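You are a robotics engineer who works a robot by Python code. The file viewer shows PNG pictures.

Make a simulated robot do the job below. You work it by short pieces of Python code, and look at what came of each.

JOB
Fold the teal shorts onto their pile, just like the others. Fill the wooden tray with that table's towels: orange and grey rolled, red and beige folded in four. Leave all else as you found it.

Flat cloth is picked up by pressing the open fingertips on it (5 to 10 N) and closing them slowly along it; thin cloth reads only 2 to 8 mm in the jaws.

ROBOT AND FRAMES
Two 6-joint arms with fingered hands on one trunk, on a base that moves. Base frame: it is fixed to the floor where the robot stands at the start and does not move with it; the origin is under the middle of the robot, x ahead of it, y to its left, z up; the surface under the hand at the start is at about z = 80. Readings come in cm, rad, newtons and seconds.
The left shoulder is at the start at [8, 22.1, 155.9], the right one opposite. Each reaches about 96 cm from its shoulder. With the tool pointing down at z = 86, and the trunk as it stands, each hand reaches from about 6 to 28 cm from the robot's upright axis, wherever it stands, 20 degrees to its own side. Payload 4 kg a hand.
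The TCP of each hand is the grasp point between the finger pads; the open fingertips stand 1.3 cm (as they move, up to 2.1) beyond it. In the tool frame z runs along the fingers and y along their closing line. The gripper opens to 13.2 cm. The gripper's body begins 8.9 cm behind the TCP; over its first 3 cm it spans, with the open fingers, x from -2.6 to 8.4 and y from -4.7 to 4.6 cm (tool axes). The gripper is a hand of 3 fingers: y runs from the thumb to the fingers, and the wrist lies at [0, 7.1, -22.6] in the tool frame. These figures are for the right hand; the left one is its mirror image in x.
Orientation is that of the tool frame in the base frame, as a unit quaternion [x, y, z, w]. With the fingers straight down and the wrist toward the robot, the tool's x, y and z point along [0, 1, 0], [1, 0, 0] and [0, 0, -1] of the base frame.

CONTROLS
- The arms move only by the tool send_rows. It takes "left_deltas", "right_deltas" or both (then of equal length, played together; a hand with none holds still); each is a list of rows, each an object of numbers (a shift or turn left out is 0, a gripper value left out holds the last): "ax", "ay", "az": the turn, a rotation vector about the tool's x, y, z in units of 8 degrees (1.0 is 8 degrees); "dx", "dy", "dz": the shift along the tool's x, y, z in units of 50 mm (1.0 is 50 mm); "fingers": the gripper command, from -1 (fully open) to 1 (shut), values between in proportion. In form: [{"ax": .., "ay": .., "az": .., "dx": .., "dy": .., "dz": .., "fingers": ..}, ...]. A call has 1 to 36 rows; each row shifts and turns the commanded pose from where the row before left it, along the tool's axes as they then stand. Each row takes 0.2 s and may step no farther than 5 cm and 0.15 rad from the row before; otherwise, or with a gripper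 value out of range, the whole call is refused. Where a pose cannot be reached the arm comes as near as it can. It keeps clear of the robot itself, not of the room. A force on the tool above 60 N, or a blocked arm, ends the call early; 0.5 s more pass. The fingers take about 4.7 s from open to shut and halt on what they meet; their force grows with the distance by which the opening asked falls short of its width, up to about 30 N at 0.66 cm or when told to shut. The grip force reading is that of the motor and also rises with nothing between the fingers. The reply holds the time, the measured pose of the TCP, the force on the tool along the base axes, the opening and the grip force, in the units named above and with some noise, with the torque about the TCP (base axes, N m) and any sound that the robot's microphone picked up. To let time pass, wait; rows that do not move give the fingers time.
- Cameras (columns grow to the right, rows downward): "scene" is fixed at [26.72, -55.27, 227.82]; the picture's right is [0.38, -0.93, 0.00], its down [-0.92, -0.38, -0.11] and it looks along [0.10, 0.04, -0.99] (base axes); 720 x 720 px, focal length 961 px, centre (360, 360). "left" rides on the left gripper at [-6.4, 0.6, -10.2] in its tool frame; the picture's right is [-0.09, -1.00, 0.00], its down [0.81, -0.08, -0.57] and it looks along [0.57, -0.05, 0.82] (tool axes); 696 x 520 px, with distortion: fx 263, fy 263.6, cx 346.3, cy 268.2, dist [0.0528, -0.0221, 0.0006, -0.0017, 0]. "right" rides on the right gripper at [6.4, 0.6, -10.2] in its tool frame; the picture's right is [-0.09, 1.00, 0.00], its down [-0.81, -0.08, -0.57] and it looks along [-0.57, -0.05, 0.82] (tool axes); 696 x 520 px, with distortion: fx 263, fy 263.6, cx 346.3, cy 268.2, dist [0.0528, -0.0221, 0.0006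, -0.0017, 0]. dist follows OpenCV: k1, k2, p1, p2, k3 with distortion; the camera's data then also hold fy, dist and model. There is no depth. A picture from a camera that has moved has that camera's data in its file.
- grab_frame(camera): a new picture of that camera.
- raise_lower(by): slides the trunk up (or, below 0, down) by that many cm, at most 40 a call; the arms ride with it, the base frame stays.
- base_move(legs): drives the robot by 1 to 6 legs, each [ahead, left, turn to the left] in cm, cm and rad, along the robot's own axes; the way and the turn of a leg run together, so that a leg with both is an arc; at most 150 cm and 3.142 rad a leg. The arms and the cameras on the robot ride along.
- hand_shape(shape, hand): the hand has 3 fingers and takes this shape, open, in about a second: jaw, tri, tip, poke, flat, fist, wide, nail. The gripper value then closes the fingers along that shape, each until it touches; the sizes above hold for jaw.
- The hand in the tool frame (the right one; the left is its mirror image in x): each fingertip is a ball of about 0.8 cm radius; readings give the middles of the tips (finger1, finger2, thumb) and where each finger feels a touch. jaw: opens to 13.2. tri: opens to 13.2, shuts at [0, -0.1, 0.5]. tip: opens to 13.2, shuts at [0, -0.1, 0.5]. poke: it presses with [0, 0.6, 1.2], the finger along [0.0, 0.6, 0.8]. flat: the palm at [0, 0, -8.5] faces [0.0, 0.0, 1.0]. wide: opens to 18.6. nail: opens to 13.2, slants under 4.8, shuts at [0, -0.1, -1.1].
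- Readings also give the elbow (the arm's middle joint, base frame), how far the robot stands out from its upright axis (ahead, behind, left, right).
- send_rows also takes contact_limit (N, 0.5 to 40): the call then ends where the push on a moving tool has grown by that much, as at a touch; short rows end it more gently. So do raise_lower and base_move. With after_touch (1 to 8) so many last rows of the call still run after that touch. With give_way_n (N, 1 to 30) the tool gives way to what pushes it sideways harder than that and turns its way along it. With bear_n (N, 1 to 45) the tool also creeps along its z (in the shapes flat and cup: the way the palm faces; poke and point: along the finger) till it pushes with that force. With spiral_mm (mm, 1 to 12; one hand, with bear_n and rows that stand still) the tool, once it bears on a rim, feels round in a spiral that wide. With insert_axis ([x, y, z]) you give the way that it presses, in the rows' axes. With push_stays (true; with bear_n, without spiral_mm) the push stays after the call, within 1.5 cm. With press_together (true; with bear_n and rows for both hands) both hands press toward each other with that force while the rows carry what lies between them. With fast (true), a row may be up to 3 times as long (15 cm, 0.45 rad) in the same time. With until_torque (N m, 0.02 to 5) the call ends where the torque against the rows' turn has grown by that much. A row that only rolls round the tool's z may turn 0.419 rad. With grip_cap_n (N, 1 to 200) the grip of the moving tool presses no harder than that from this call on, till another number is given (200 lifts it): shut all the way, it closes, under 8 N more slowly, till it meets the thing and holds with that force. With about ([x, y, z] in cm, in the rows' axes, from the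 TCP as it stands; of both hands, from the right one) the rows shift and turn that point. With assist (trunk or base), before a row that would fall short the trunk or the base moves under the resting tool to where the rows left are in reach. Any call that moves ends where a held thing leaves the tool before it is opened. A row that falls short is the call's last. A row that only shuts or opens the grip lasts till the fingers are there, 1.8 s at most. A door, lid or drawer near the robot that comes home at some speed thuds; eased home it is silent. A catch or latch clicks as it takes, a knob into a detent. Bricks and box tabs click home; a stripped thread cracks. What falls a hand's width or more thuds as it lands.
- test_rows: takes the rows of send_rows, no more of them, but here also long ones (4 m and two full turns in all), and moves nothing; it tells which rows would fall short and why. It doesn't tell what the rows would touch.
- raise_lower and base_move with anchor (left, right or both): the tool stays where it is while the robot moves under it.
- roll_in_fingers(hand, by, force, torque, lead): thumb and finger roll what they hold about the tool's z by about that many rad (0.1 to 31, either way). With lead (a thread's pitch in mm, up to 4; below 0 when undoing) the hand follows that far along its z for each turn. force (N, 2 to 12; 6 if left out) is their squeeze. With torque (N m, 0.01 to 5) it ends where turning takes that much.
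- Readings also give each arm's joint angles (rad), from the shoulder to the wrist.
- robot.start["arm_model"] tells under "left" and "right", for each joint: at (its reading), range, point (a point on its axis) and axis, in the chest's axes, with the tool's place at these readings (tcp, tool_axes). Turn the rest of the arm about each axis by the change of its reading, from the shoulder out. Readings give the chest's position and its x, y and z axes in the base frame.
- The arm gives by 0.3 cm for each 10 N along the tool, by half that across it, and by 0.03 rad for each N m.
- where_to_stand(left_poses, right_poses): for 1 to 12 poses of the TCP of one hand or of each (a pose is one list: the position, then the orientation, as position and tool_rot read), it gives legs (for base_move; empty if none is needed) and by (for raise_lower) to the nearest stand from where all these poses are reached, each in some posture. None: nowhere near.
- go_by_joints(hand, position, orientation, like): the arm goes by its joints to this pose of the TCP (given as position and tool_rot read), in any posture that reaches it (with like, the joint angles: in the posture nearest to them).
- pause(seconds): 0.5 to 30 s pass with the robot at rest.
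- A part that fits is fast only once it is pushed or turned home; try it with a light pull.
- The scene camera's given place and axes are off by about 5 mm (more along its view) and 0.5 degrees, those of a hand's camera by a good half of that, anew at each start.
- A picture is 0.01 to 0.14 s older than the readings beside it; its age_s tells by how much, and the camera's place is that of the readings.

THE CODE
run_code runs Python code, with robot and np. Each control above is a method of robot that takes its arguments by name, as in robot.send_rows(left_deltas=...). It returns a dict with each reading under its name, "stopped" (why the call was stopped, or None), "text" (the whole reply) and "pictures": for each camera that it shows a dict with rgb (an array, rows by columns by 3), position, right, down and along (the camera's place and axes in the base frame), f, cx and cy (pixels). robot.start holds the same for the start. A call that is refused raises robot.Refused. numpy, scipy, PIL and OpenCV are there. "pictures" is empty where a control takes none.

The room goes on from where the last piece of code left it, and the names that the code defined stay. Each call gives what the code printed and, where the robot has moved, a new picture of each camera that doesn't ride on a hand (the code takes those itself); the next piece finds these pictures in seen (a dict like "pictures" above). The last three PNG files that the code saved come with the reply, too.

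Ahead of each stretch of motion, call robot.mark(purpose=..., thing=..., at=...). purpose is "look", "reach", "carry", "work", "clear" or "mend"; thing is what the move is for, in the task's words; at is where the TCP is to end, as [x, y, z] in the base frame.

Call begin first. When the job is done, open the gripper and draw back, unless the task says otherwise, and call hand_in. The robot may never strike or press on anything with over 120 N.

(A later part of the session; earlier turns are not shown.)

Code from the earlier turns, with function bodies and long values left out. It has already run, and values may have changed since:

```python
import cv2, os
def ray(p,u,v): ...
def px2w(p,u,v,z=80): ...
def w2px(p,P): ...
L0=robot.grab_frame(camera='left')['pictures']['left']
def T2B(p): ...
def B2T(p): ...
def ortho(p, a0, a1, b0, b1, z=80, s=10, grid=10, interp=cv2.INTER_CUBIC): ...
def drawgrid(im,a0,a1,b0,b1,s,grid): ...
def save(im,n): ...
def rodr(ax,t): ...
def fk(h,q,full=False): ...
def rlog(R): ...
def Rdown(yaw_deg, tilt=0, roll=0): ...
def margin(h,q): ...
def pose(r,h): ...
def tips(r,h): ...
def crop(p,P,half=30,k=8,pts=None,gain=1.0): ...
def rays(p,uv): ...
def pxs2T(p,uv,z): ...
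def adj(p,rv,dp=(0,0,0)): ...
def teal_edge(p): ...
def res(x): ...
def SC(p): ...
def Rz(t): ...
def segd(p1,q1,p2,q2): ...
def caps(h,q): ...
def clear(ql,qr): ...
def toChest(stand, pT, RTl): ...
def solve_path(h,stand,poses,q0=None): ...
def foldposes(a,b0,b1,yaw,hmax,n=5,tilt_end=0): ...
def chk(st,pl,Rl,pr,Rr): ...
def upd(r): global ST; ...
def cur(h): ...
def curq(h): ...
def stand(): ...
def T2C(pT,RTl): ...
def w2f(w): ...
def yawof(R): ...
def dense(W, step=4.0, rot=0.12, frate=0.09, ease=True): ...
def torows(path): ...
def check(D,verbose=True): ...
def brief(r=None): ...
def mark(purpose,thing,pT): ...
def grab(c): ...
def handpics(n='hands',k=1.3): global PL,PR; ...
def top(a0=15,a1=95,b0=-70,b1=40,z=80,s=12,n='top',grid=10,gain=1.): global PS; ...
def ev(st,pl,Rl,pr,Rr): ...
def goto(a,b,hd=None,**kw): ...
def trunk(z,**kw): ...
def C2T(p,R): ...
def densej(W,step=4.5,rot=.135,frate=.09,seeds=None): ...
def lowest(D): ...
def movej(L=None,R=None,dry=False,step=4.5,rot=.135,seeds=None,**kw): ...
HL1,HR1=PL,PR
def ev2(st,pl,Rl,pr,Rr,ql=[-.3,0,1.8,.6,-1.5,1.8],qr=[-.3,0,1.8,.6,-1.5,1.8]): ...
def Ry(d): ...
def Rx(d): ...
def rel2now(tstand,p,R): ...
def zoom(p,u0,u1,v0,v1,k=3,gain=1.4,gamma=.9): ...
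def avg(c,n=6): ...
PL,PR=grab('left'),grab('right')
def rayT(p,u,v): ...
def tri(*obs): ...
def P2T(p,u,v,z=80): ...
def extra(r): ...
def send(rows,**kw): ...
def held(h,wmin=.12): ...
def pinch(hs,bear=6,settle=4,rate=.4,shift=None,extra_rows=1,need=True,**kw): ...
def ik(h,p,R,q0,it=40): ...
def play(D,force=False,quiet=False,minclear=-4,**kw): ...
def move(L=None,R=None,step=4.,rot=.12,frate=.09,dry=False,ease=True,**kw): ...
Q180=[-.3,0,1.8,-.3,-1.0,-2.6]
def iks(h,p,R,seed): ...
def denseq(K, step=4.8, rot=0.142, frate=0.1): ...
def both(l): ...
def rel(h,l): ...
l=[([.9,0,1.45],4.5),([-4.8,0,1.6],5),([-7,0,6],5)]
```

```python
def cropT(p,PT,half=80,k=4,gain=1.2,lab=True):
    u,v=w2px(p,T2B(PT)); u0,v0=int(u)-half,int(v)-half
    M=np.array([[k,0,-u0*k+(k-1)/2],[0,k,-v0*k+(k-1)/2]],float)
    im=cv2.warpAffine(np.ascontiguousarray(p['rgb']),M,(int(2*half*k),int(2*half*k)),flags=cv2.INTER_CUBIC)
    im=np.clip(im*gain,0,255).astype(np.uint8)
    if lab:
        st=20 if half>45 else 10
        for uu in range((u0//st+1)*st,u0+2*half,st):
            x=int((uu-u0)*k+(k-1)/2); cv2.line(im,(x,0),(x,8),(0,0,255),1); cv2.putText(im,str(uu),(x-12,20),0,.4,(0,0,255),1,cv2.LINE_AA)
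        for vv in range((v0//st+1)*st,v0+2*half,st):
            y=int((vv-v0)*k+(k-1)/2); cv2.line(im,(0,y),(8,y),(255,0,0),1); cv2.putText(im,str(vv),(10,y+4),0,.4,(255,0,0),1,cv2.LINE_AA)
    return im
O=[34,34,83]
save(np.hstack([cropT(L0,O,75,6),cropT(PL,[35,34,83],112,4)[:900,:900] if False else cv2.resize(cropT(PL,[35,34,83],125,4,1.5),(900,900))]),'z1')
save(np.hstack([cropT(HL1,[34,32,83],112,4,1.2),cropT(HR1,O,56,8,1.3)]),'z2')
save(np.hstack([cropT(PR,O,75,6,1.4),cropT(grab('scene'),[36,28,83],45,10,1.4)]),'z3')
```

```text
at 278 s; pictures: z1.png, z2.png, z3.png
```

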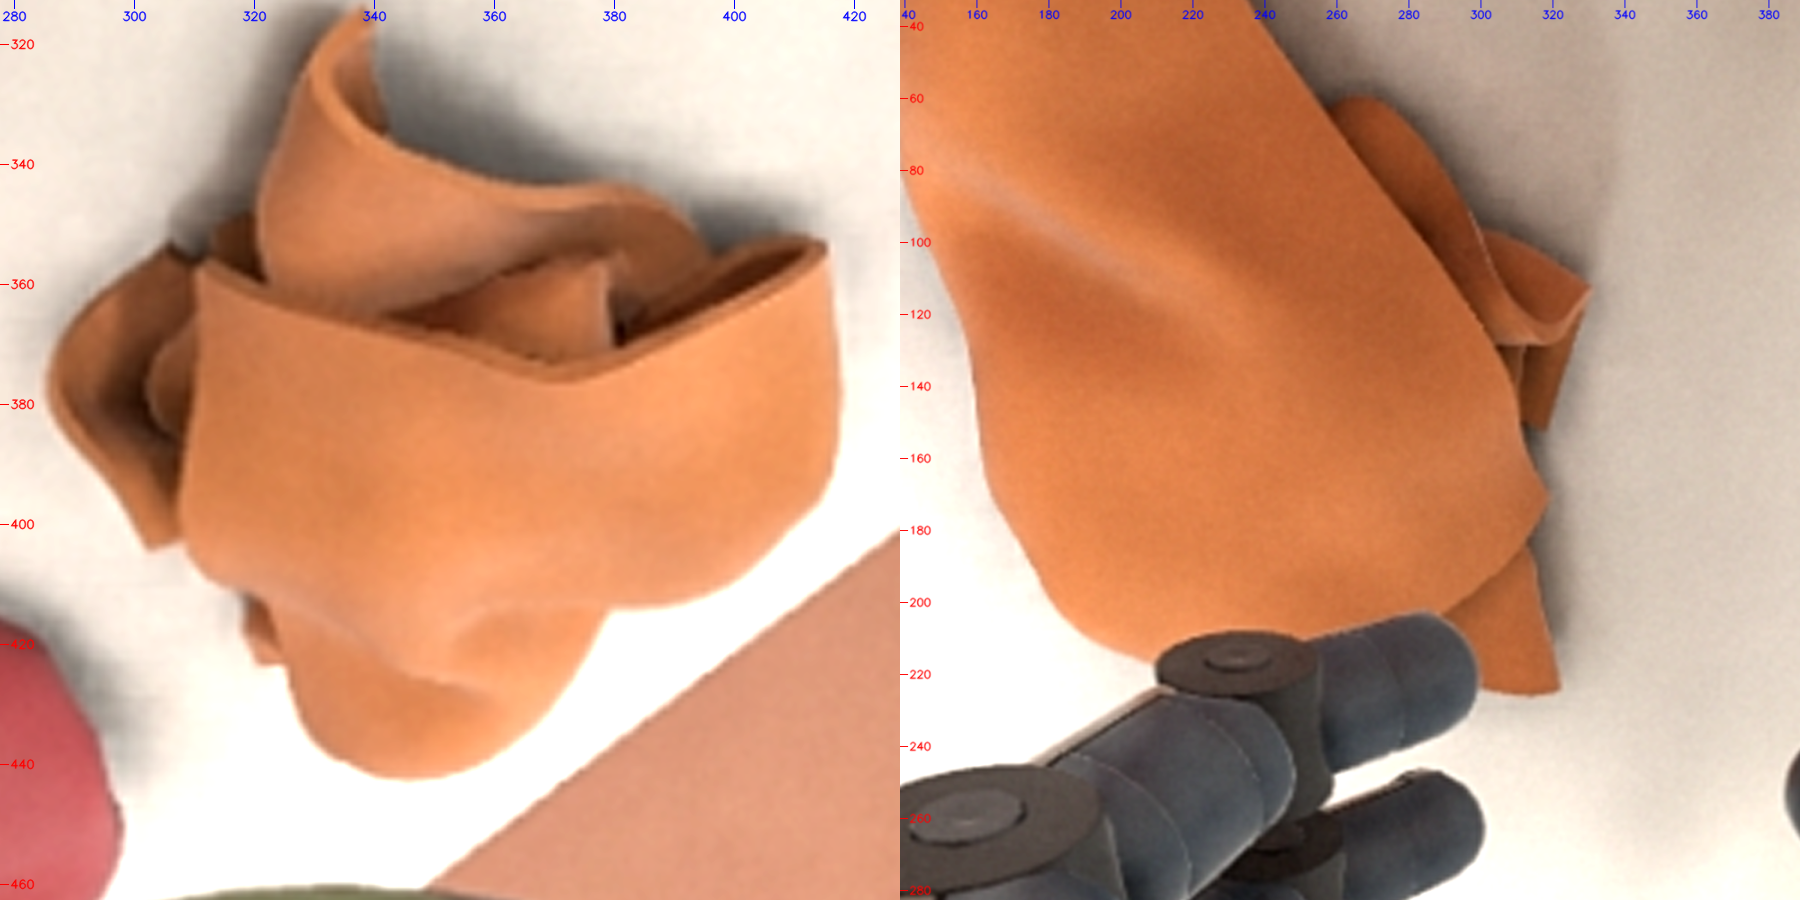

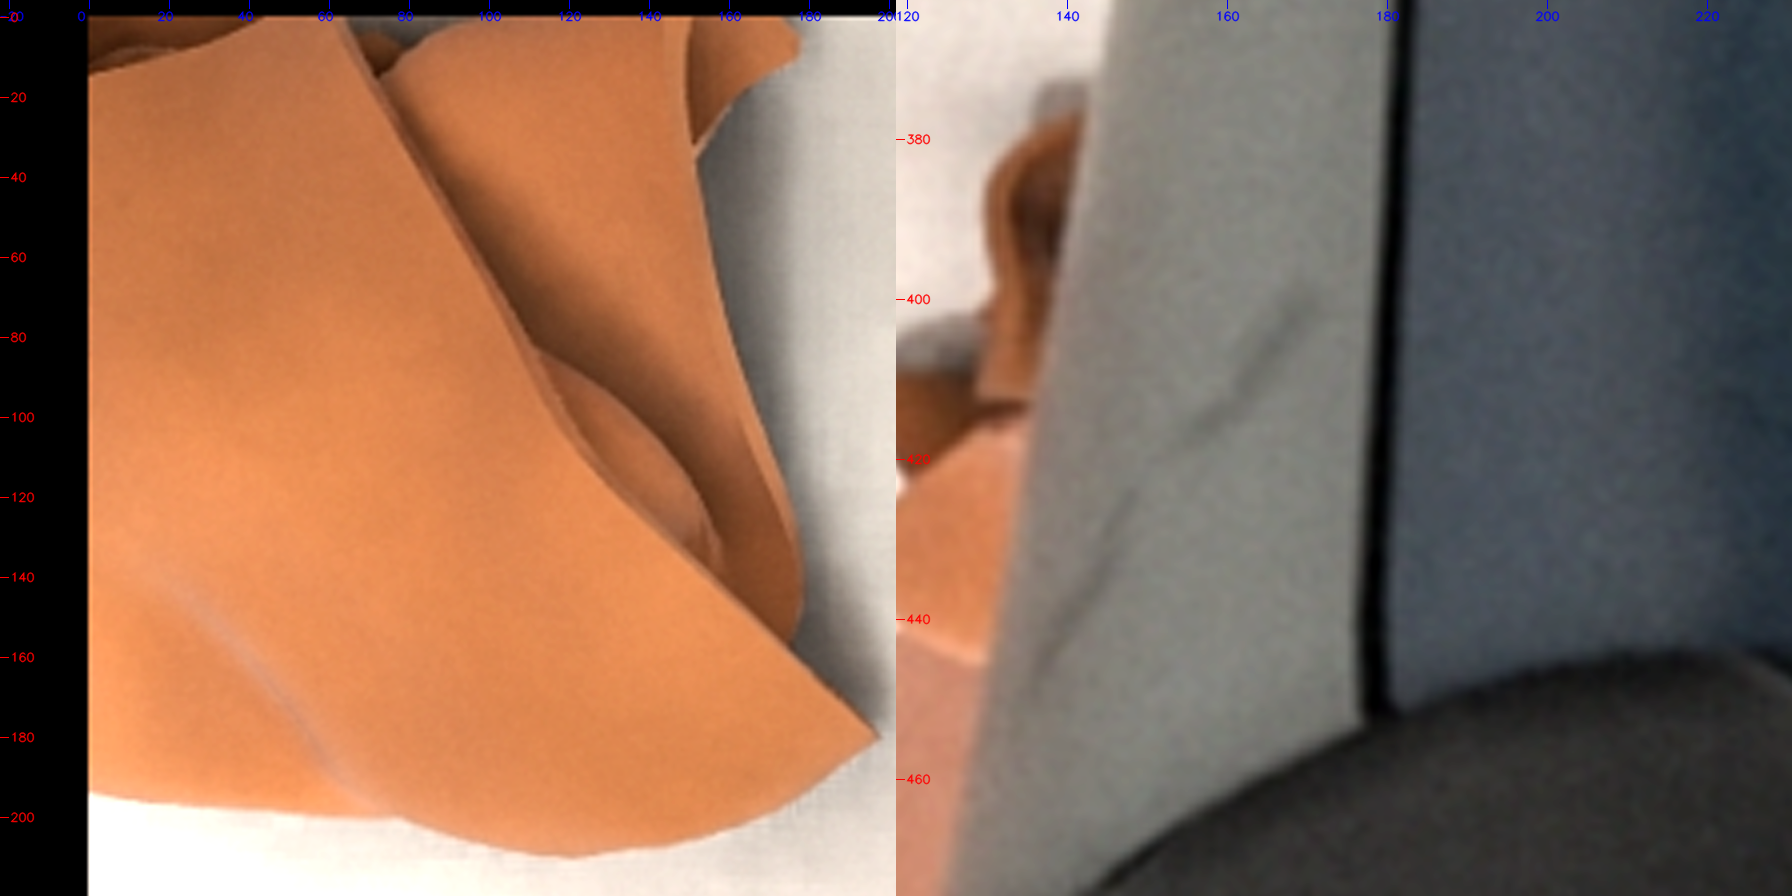

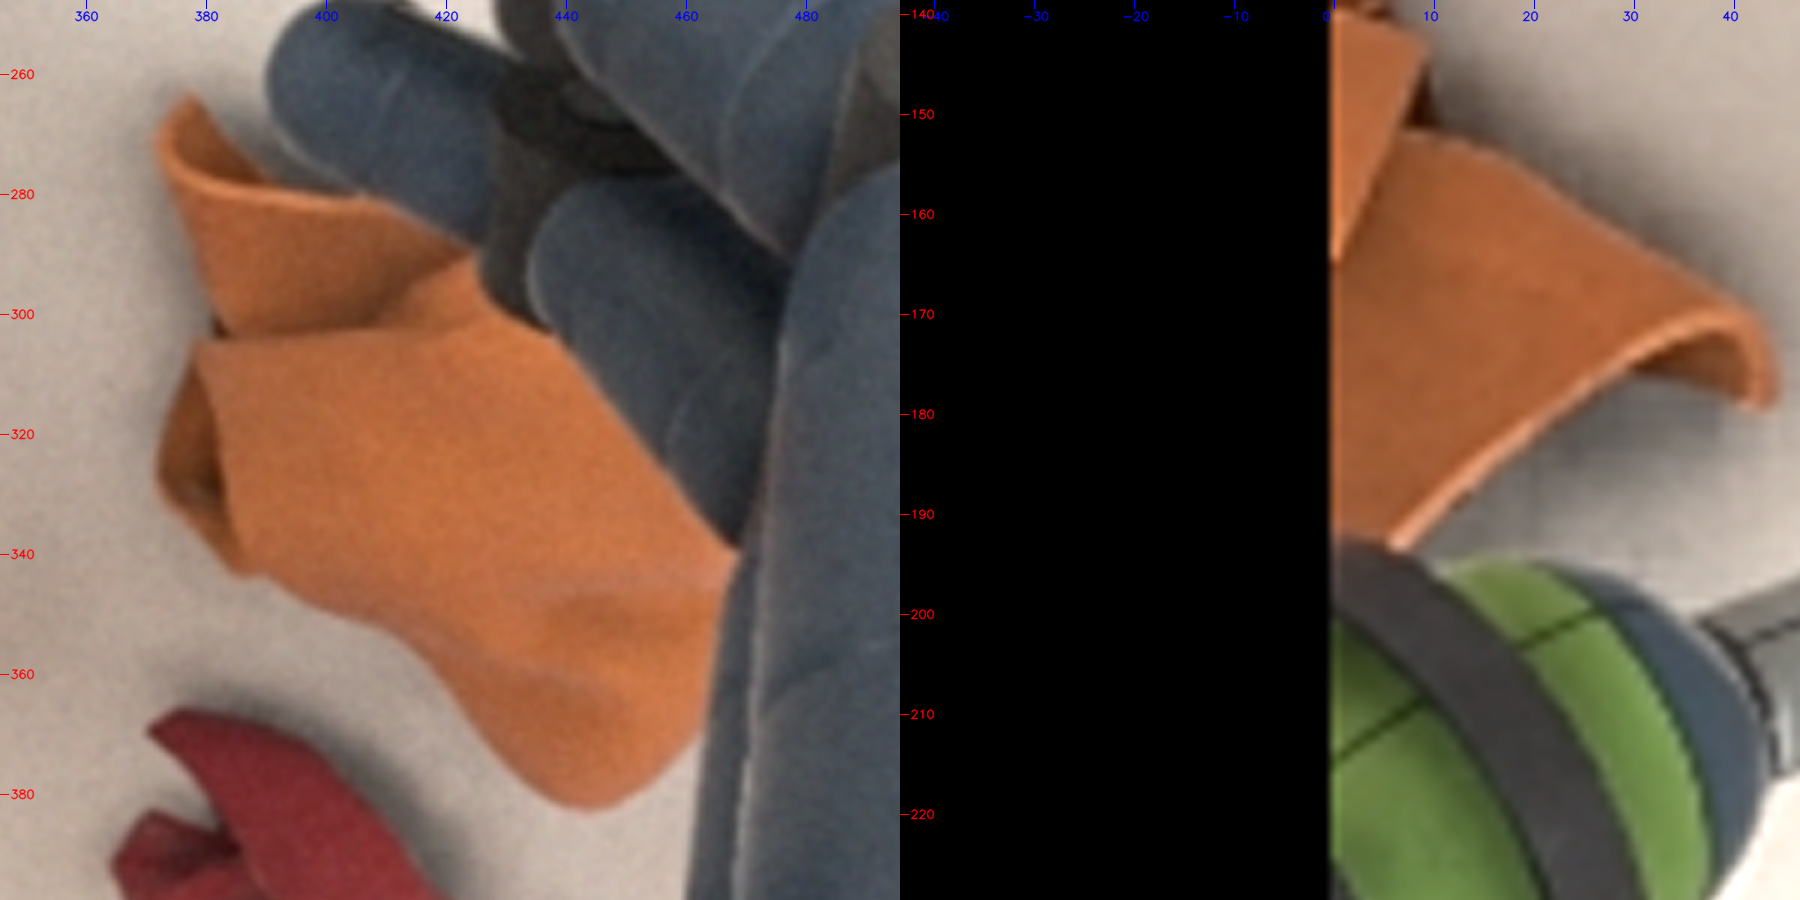

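```python
PS=grab('scene')
print('C1',tri((L0,311,357),(PL,319,170),(PR,378,305),(PS,9.5,143)))
print('C2',tri((L0,339,314),(PR,378,264),(PS,44,179)), tri((L0,339,314),(HL1,178,8),(PS,44,179)))
print('arch top',tri((L0,330,324),(PL,322,225),(PS,40,169.5),(PR,372,273)))
print('fold',tri((L0,415,354),(HL1,198,180)))
print('other',tri((L0,305,353),(PL,318,152)), tri((L0,286,376),(PL,331,113),(PR,372,326)), tri((L0,302,404),(PL,301,97)))
ims=[]
for z in [82,84,86]:
    a=ortho(PL,25,46,22,46,z=z,s=25,grid=0); b=ortho(L0,25,46,22,46,z=z,s=25,grid=0); c=ortho(PS,25,46,22,46,z=z,s=25,grid=0)
    e=cv2.Canny(cv2.GaussianBlur(b,(0,0),2),15,40)>0; a=np.clip(a*1.4,0,255).astype(np.uint8); a[e]=(0,255,255)
    e=cv2.Canny(cv2.GaussianBlur(c,(0,0),2),15,40)>0; a[e]=(0,0,255)
    ims.append(drawgrid(a,25,46,22,46,25,5))
save(np.hstack(ims),'o')
```

```text
C1 (array([41.1, 32.7, 81.5]), [0.03, 0.12, 0.03, 0.16])
C2 (array([41. , 25.3, 80.4]), [0.1, 0.04, 0.07]) (array([40.9, 25.5, 80. ]), [0.06, 0.18, 0.21])
arch top (array([41.7, 26. , 81.8]), [0.18, 0.21, 0.22, 0.05])
fold (array([28.5, 26.8, 80.3]), [0.12, 0.12])
other (array([41.2, 34.3, 79.9]), [0.16, 0.16]) (array([42.2, 38.3, 81.2]), [0.08, 0.11, 0.08]) (array([38.8, 39.6, 83.6]), [0.13, 0.13])
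at 278 s; pictures: o.png
```

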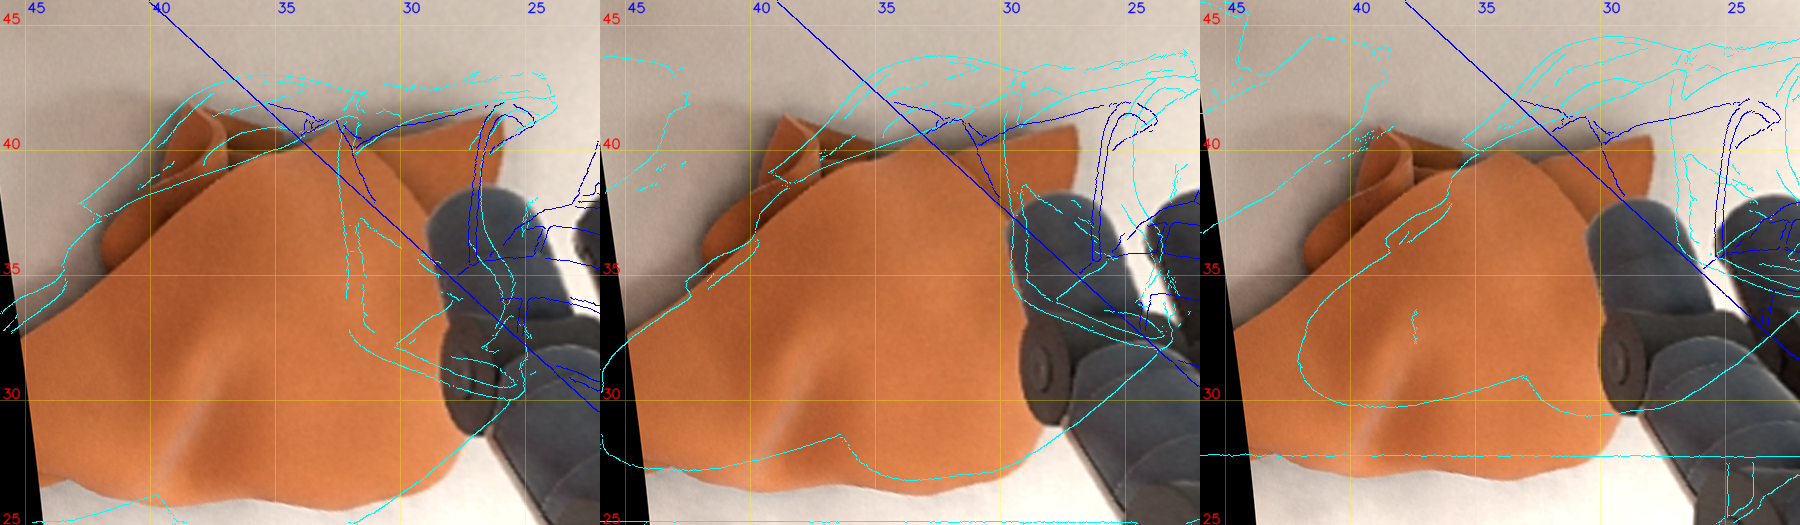

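```python
mark('reach','orange towel',[40.3,27.2,81.5])
move(L=[([38,40,104],Ry(-22)@Rdown(170)),([38,46,103],Ry(-25)@Rdown(-155))],R=[([39.5,22,95],Rdown(180),3.4),([40.3,27.2,87],Rdown(180),3.4)],dry=True)
move(L=[([38,40,104],Ry(-20)@Rdown(-170)),([38,46,103],Ry(-20)@Rdown(-155))],R=[([39.5,22,95],Rdown(180),3.4),([40.3,27.2,87],Rdown(180),3.4)])
handpics('h1',k=1.4)
```

```text
11 rows {'left': 'err 1.74@5 marg 0.00 jump 0.18 zlink 121 q [-0.04, -0.47, 2.07, -0.57, -0.6, -2.3]', 'right': 'err 0.01@11 marg 0.42 jump 0.12 zlink 110 q [-0.72, 0.16, 1.14, -0.6, -0.84, -2.12]'} clear 4.8@5
left hand would fall short: row 4, 5 (row 4: joint 6 at its end (1 is at the shoulder); short by 0.4 cm and 0.017 rad; another posture of the arm reaches the last pose; with assist the robot looks for a place from which the rows are in reach)
9 rows {'left': 'err 0.00@1 marg 0.38 jump 0.07 zlink 122 q [-0.03, -0.43, 2.08, -0.47, -0.72, -2.41]', 'right': 'err 0.00@0 marg 0.40 jump 0.15 zlink 110 q [-0.72, 0.16, 1.14, -0.6, -0.84, -2.12]'} clear 5.3@6
L [ 38.   46.2 103. ] yaw -154 z [ 0.35 -0.   -0.94] w 4.1 g 0.2 F [ 0.2 -0.5 -1.2] tipz [101.5 101.8 103.5]
R [40.3 27.3 87. ] yaw 180 z [ 0.  0. -1.] w 3.39 g 0.0 F [0.1 0.6 1.3] tipz [86.5 86.5 86.5]
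t 281.0 stand [ -5.9  21.7  -0.2 158.5] stopped: None
at 281 s; pictures: scene, h1.png
```

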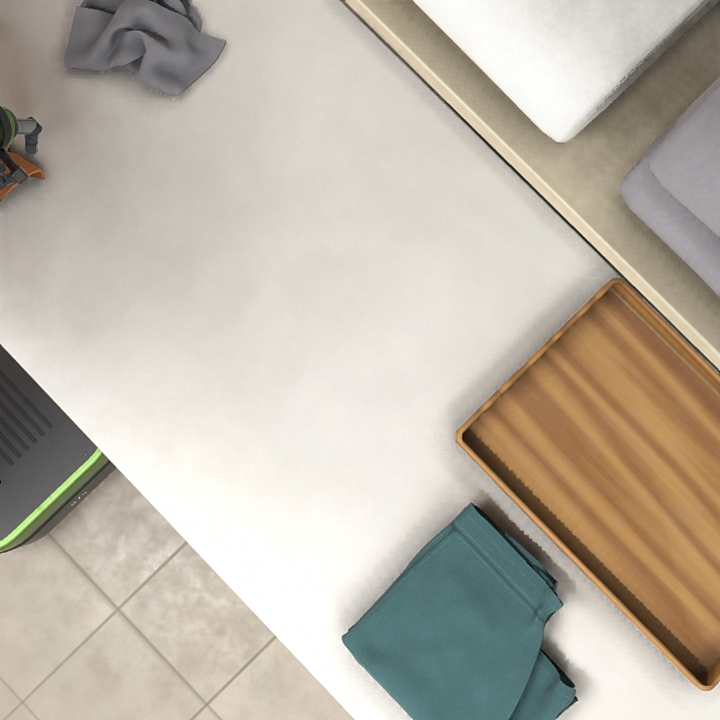

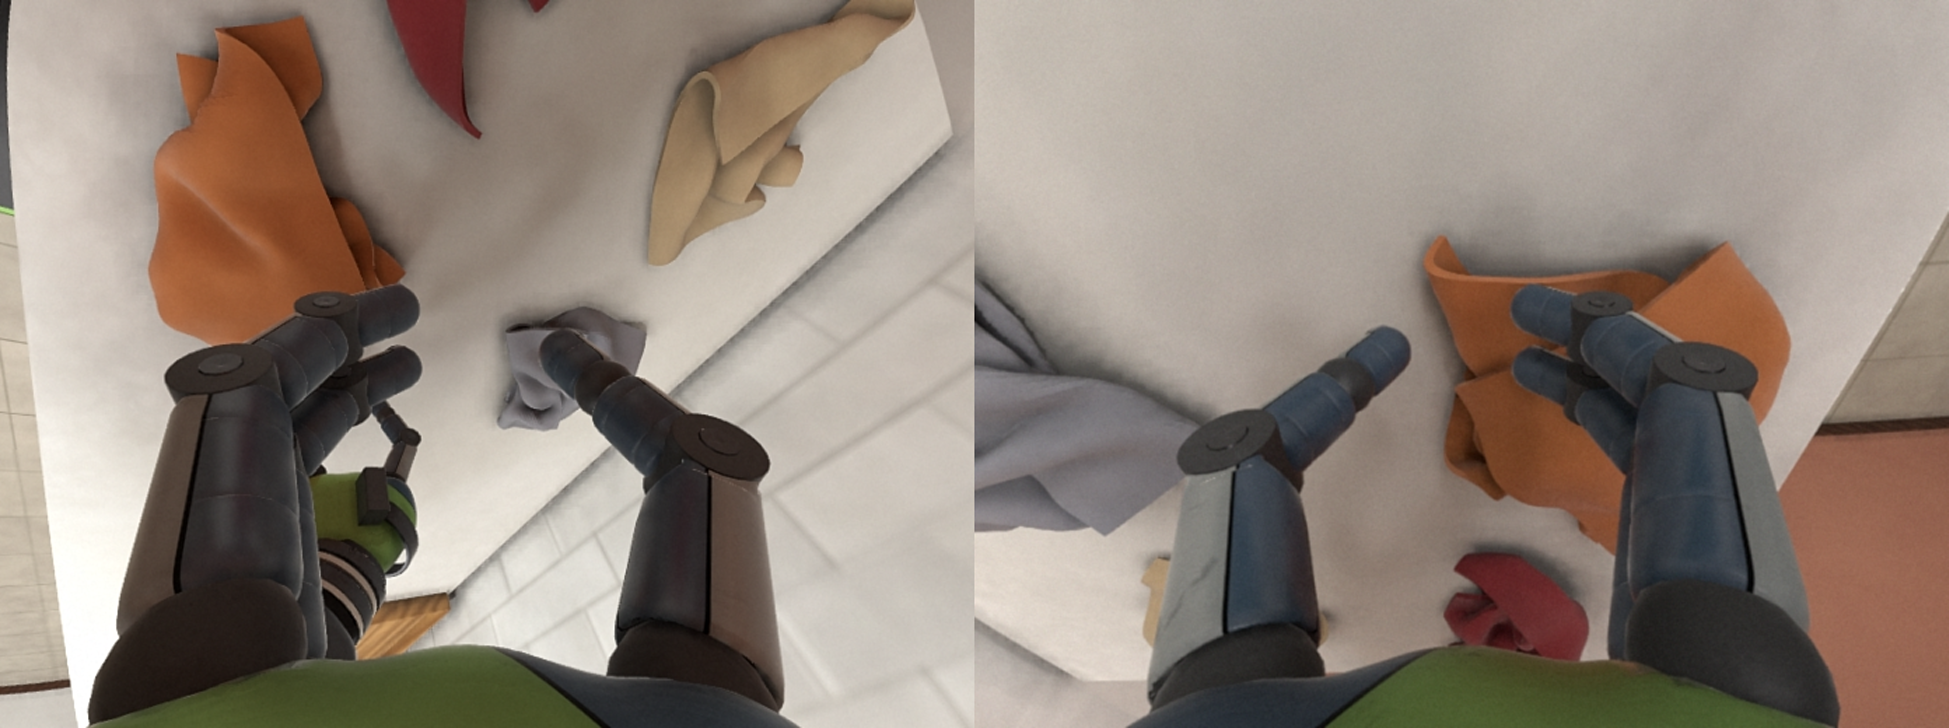

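```python
move(R=[([40.4,27.0,82],Rdown(180,-2),3.4)],step=1.5,quiet=True)
handpics('h0',k=1.4)
pinch(['right'],bear=5,settle=3)
handpics('h1',k=1.4)
```

```text
L [ 38.   46.2 103. ] yaw -154 z [ 0.34 -0.   -0.94] w 4.1 g 0.0 F [ 0.1 -0.3 -1.3] tipz [101.5 101.8 103.5]
R [40.4 27.  81.6] yaw -180 z [-0.04  0.   -1.  ] w 1.17 g 29.5 F [-0.9  0.1  4.8] tipz [81.4 81.4 81.6]
t 287.9 stand [ -5.9  21.7  -0.2 158.5] stopped: None
at 288 s; pictures: scene, h0.png, h1.png
```

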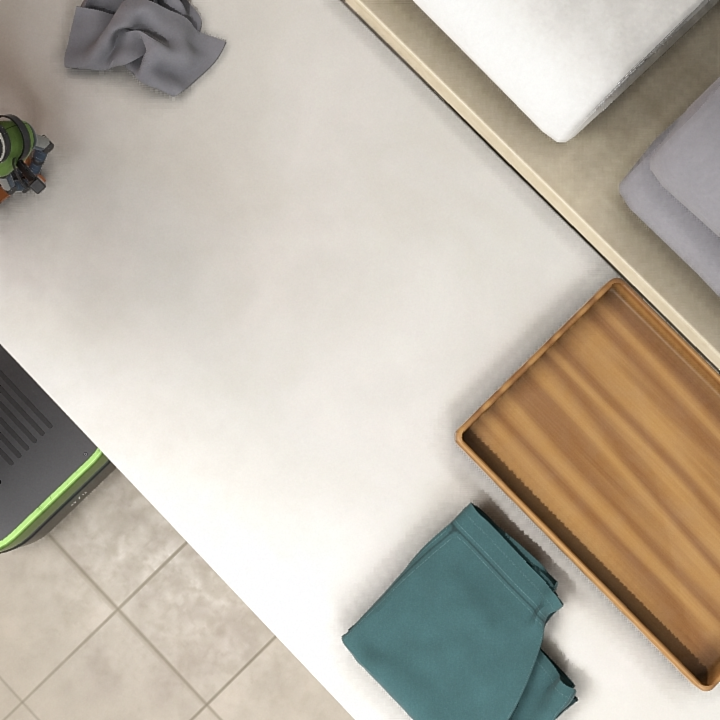

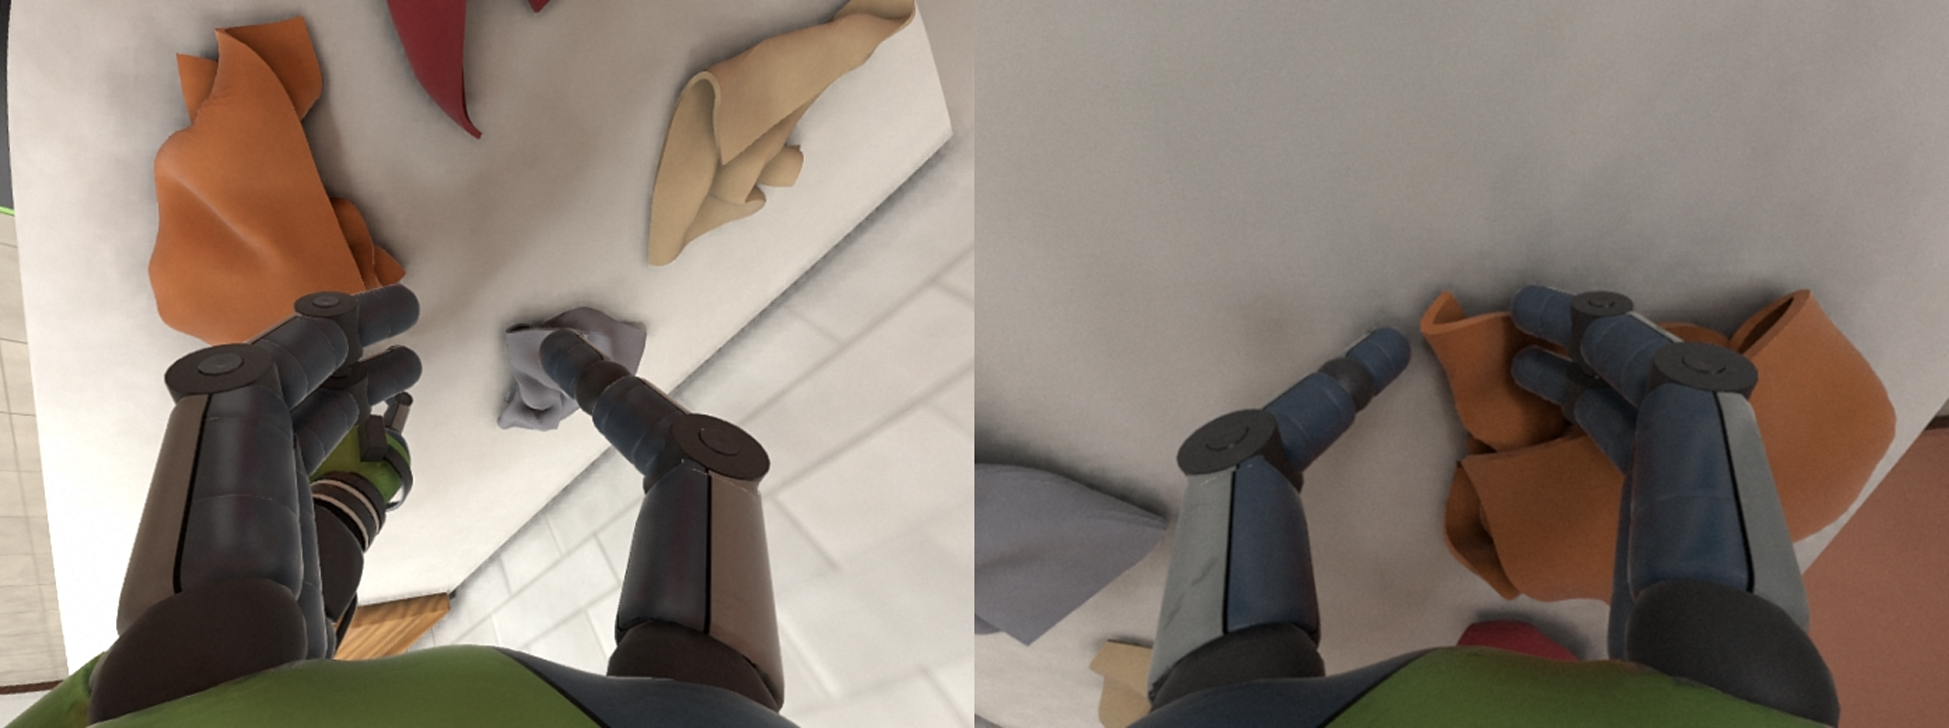

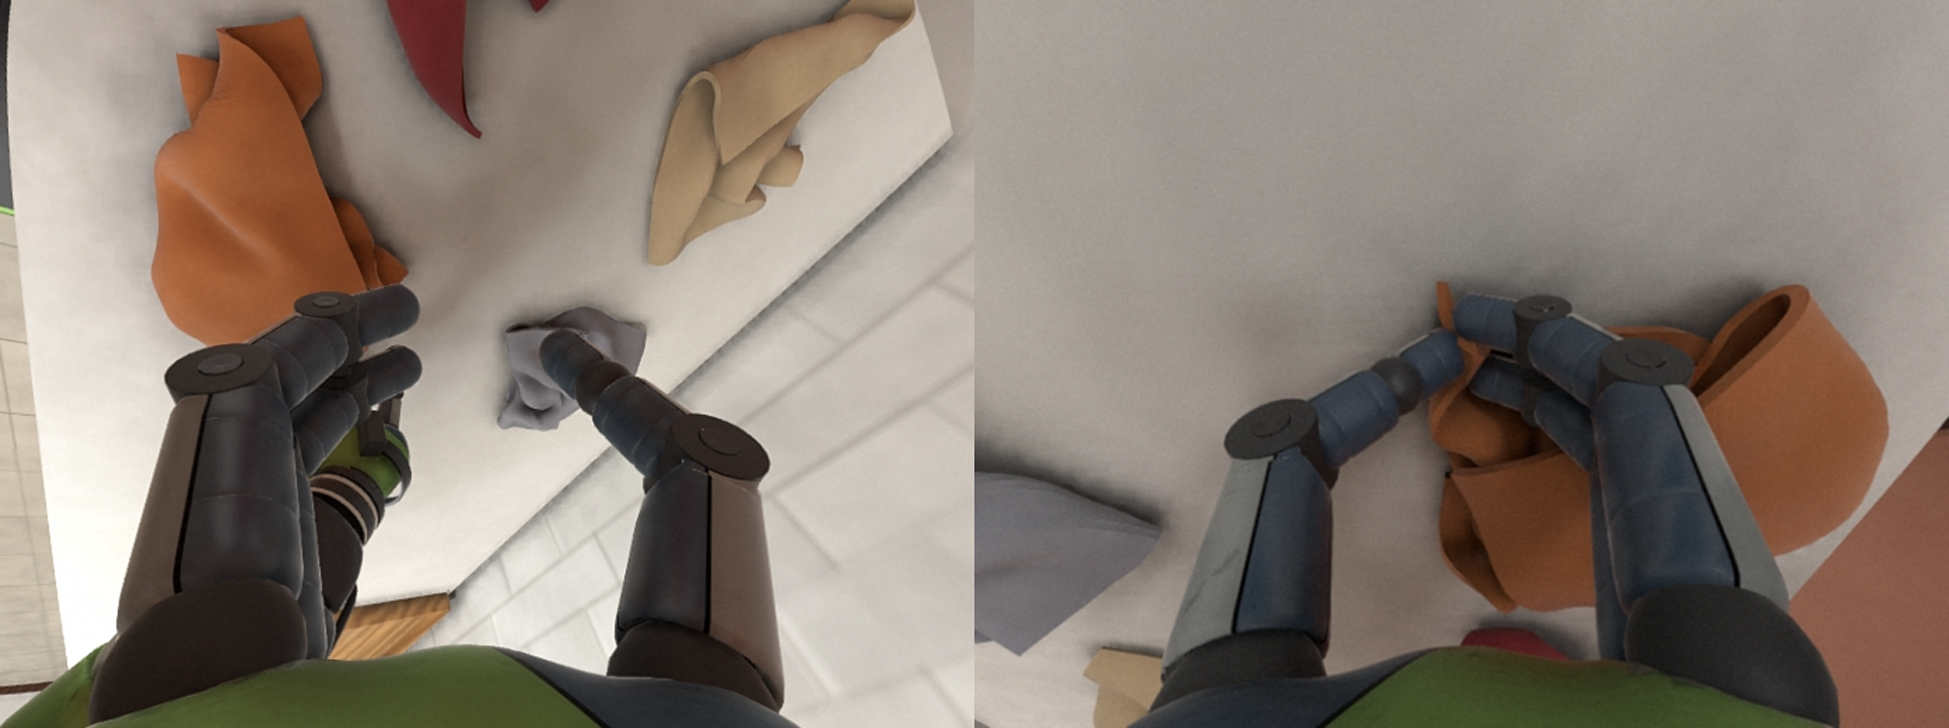

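```python
mark('carry','orange towel',[48,-28,122])
move(L=[([38,46,103],None),([40,46,105],Ry(-20)@Rdown(-160))],R=[([41,24,88],None),([47,8,112],Ry(-22)@Rdown(180))],step=3.5,quiet=True)
held('right')
goto(-6,-12,0)
top(20,90,-55,45,n='t0',gain=1.1); handpics('h1',k=1.4)
```

```text
L [ 39.8  12.5 105. ] yaw -159 z [ 0.34  0.   -0.94] w 4.1 g 0.1 F [ 0.2  0.6 -1. ] tipz [103.5 103.8 105.6]
R [ 46.8 -25.3 112. ] yaw -180 z [ 0.38 -0.01 -0.93] w 1.13 g 30.5 F [-0.6  1.4  1.1] tipz [111.6 111.5 112.2]
t 294.1 stand [ -6.1 -11.9   0.2 158.5] stopped: None
at 295 s; pictures: scene, t0.png, h1.png
```

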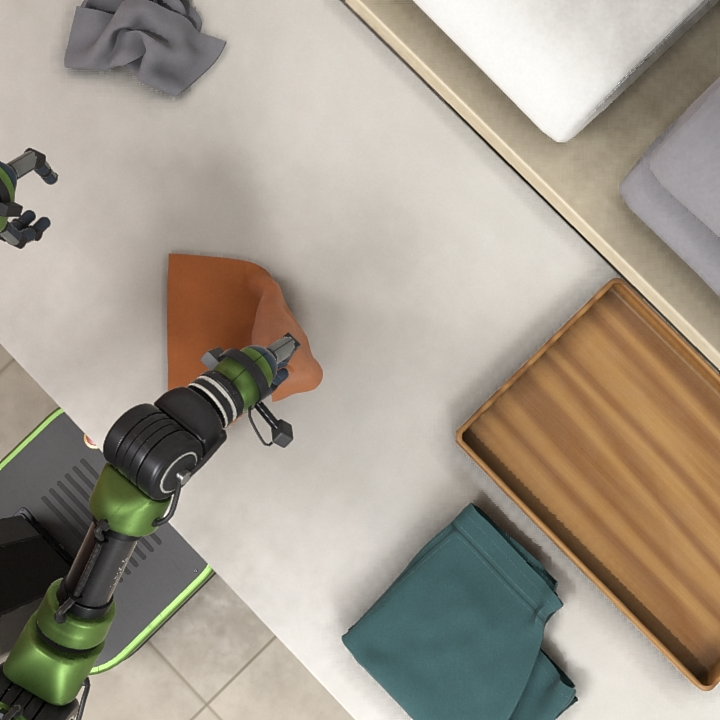

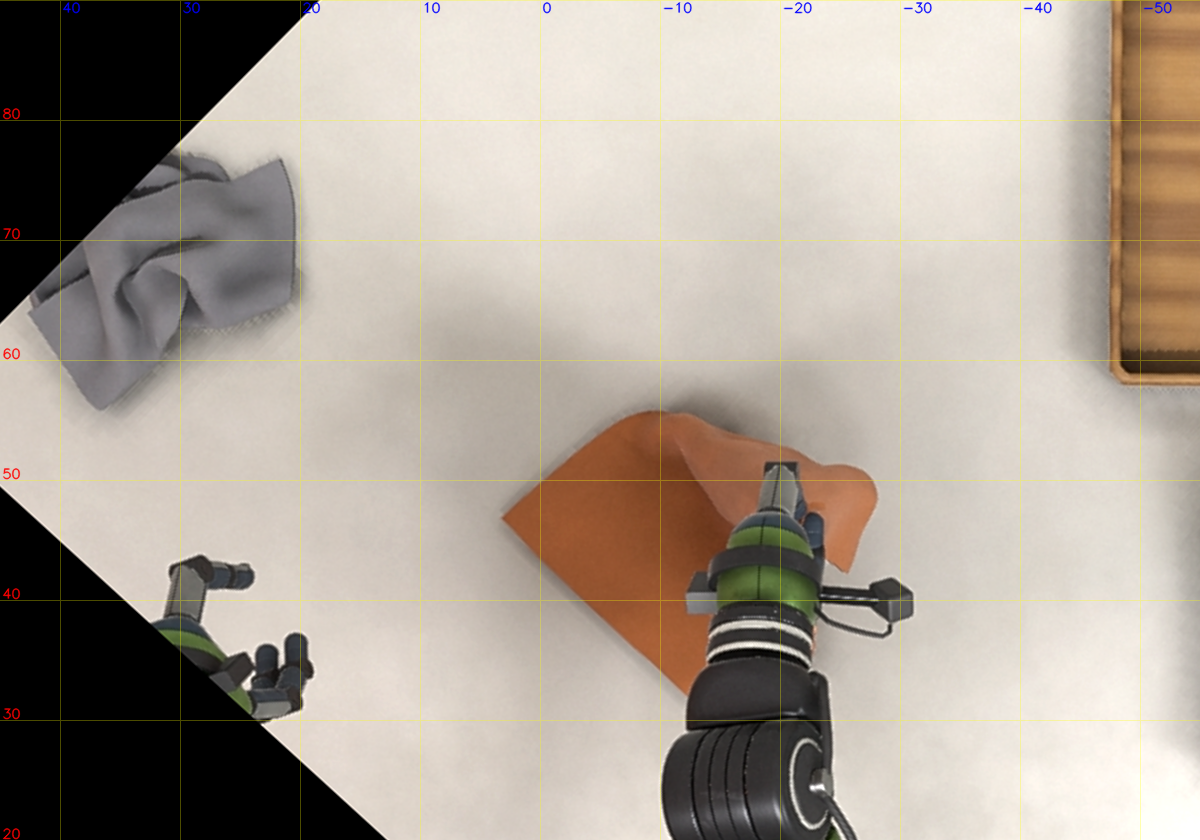

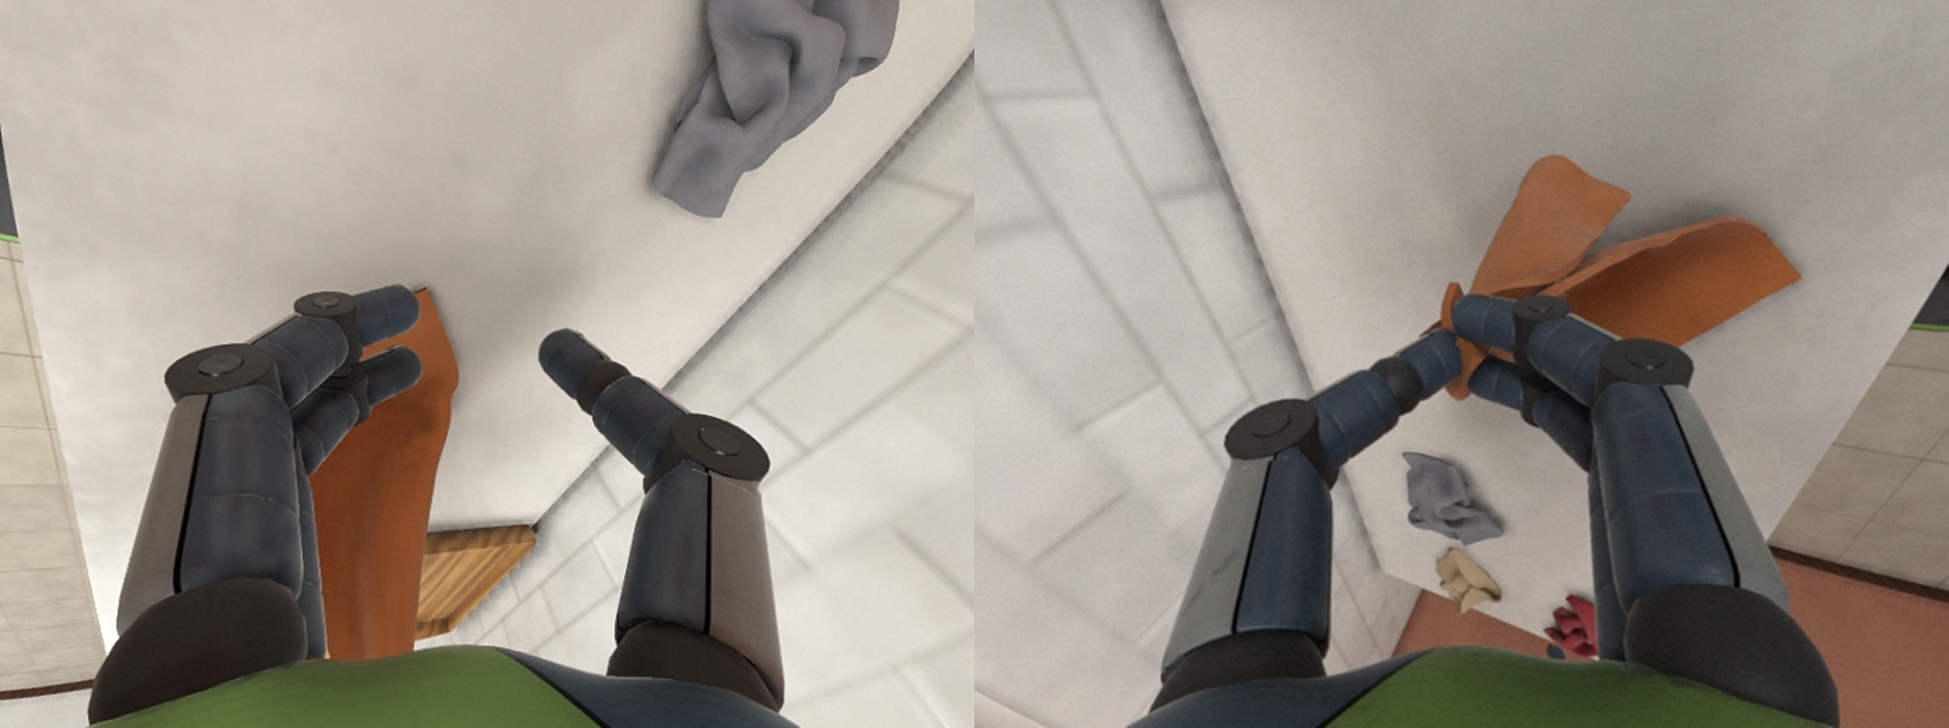

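```python
mark('work','orange towel',[59,-37,85])
move(R=[([53,-31,99],Ry(-15)@Rdown(180)),([59,-37,88],Ry(-18)@Rdown(180))],step=3)
top(15,85,-55,25,n='t0',gain=1.1); handpics('h1',k=1.4)
```

```text
12 rows {'right': 'err 4.58@12 marg 0.00 jump 0.14 zlink 107 q [0.05, 0.26, 0.95, 0.04, -0.19, -3.0]'} clear 23.5@0
Traceback (most recent call last):
  File "code73", line 3, in <module>
    move(R=[([53,-31,99],Ry(-15)@Rdown(180)),([59,-37,88],Ry(-18)@Rdown(180))],step=3)
    ~~~~^^^^^^^^^^^^^^^^^^^^^^^^^^^^^^^^^^^^^^^^^^^^^^^^^^^^^^^^^^^^^^^^^^^^^^^^^^^^^^
  File "code50", line 19, in move
    return play(D,**kw)
  File "code50", line 9, in play
    raise RuntimeError('path not ok: '+t.split('\n')[0])
RuntimeError: path not ok: right hand would fall short: row 8, 10 (row 8: joint 6 at its end (1 is at the shoulder); short by 2.0 cm and 0.017 rad; another posture of the arm reaches the last pose; with assist the robot looks for a place from which the rows are in reach)
at 295 s; pictures: scene
```

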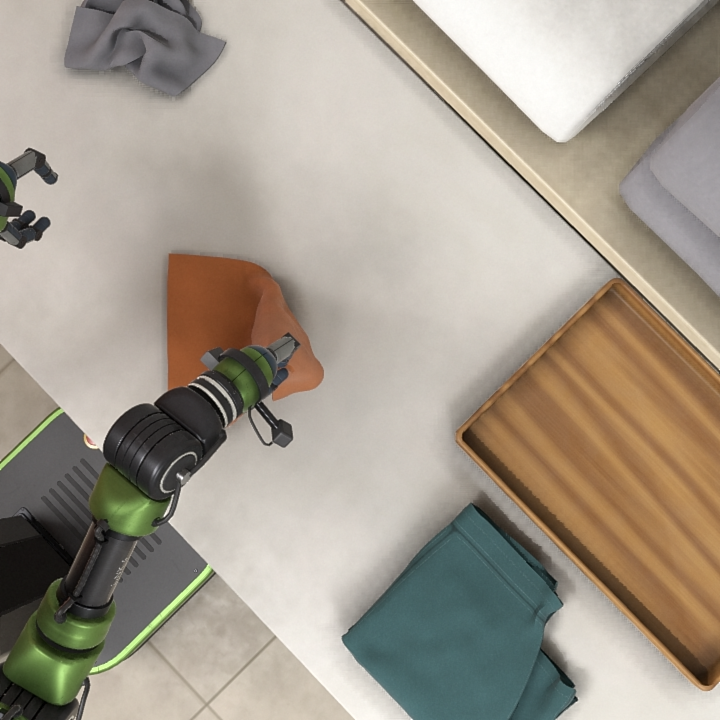

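```python
move(R=[([58,-21,113],Ry(-22)@Rdown(178)),([71,-18,113],Ry(-22)@Rdown(178))],step=3)
top(15,85,-55,25,n='t0',gain=1.1); handpics('h1',k=1.4)
```

```text
11 rows {'right': 'err 0.00@0 marg 0.19 jump 0.12 zlink 121 q [-0.29, 0.53, 1.24, -0.41, -0.75, -2.67]'} clear 22.1@6
L [ 39.8  12.7 105. ] yaw -159 z [ 0.34 -0.   -0.94] w 4.1 g 0.0 F [ 0.1  0.2 -1. ] tipz [103.5 103.8 105.6]
R [ 70.9 -17.8 113. ] yaw 178 z [ 0.38 -0.   -0.93] w 1.13 g 30.0 F [-0.9  1.   1.5] tipz [112.6 112.5 113.2]
t 298.9 stand [ -6.1 -11.9   0.2 158.5] stopped: None
at 300 s; pictures: scene, t0.png, h1.png
```

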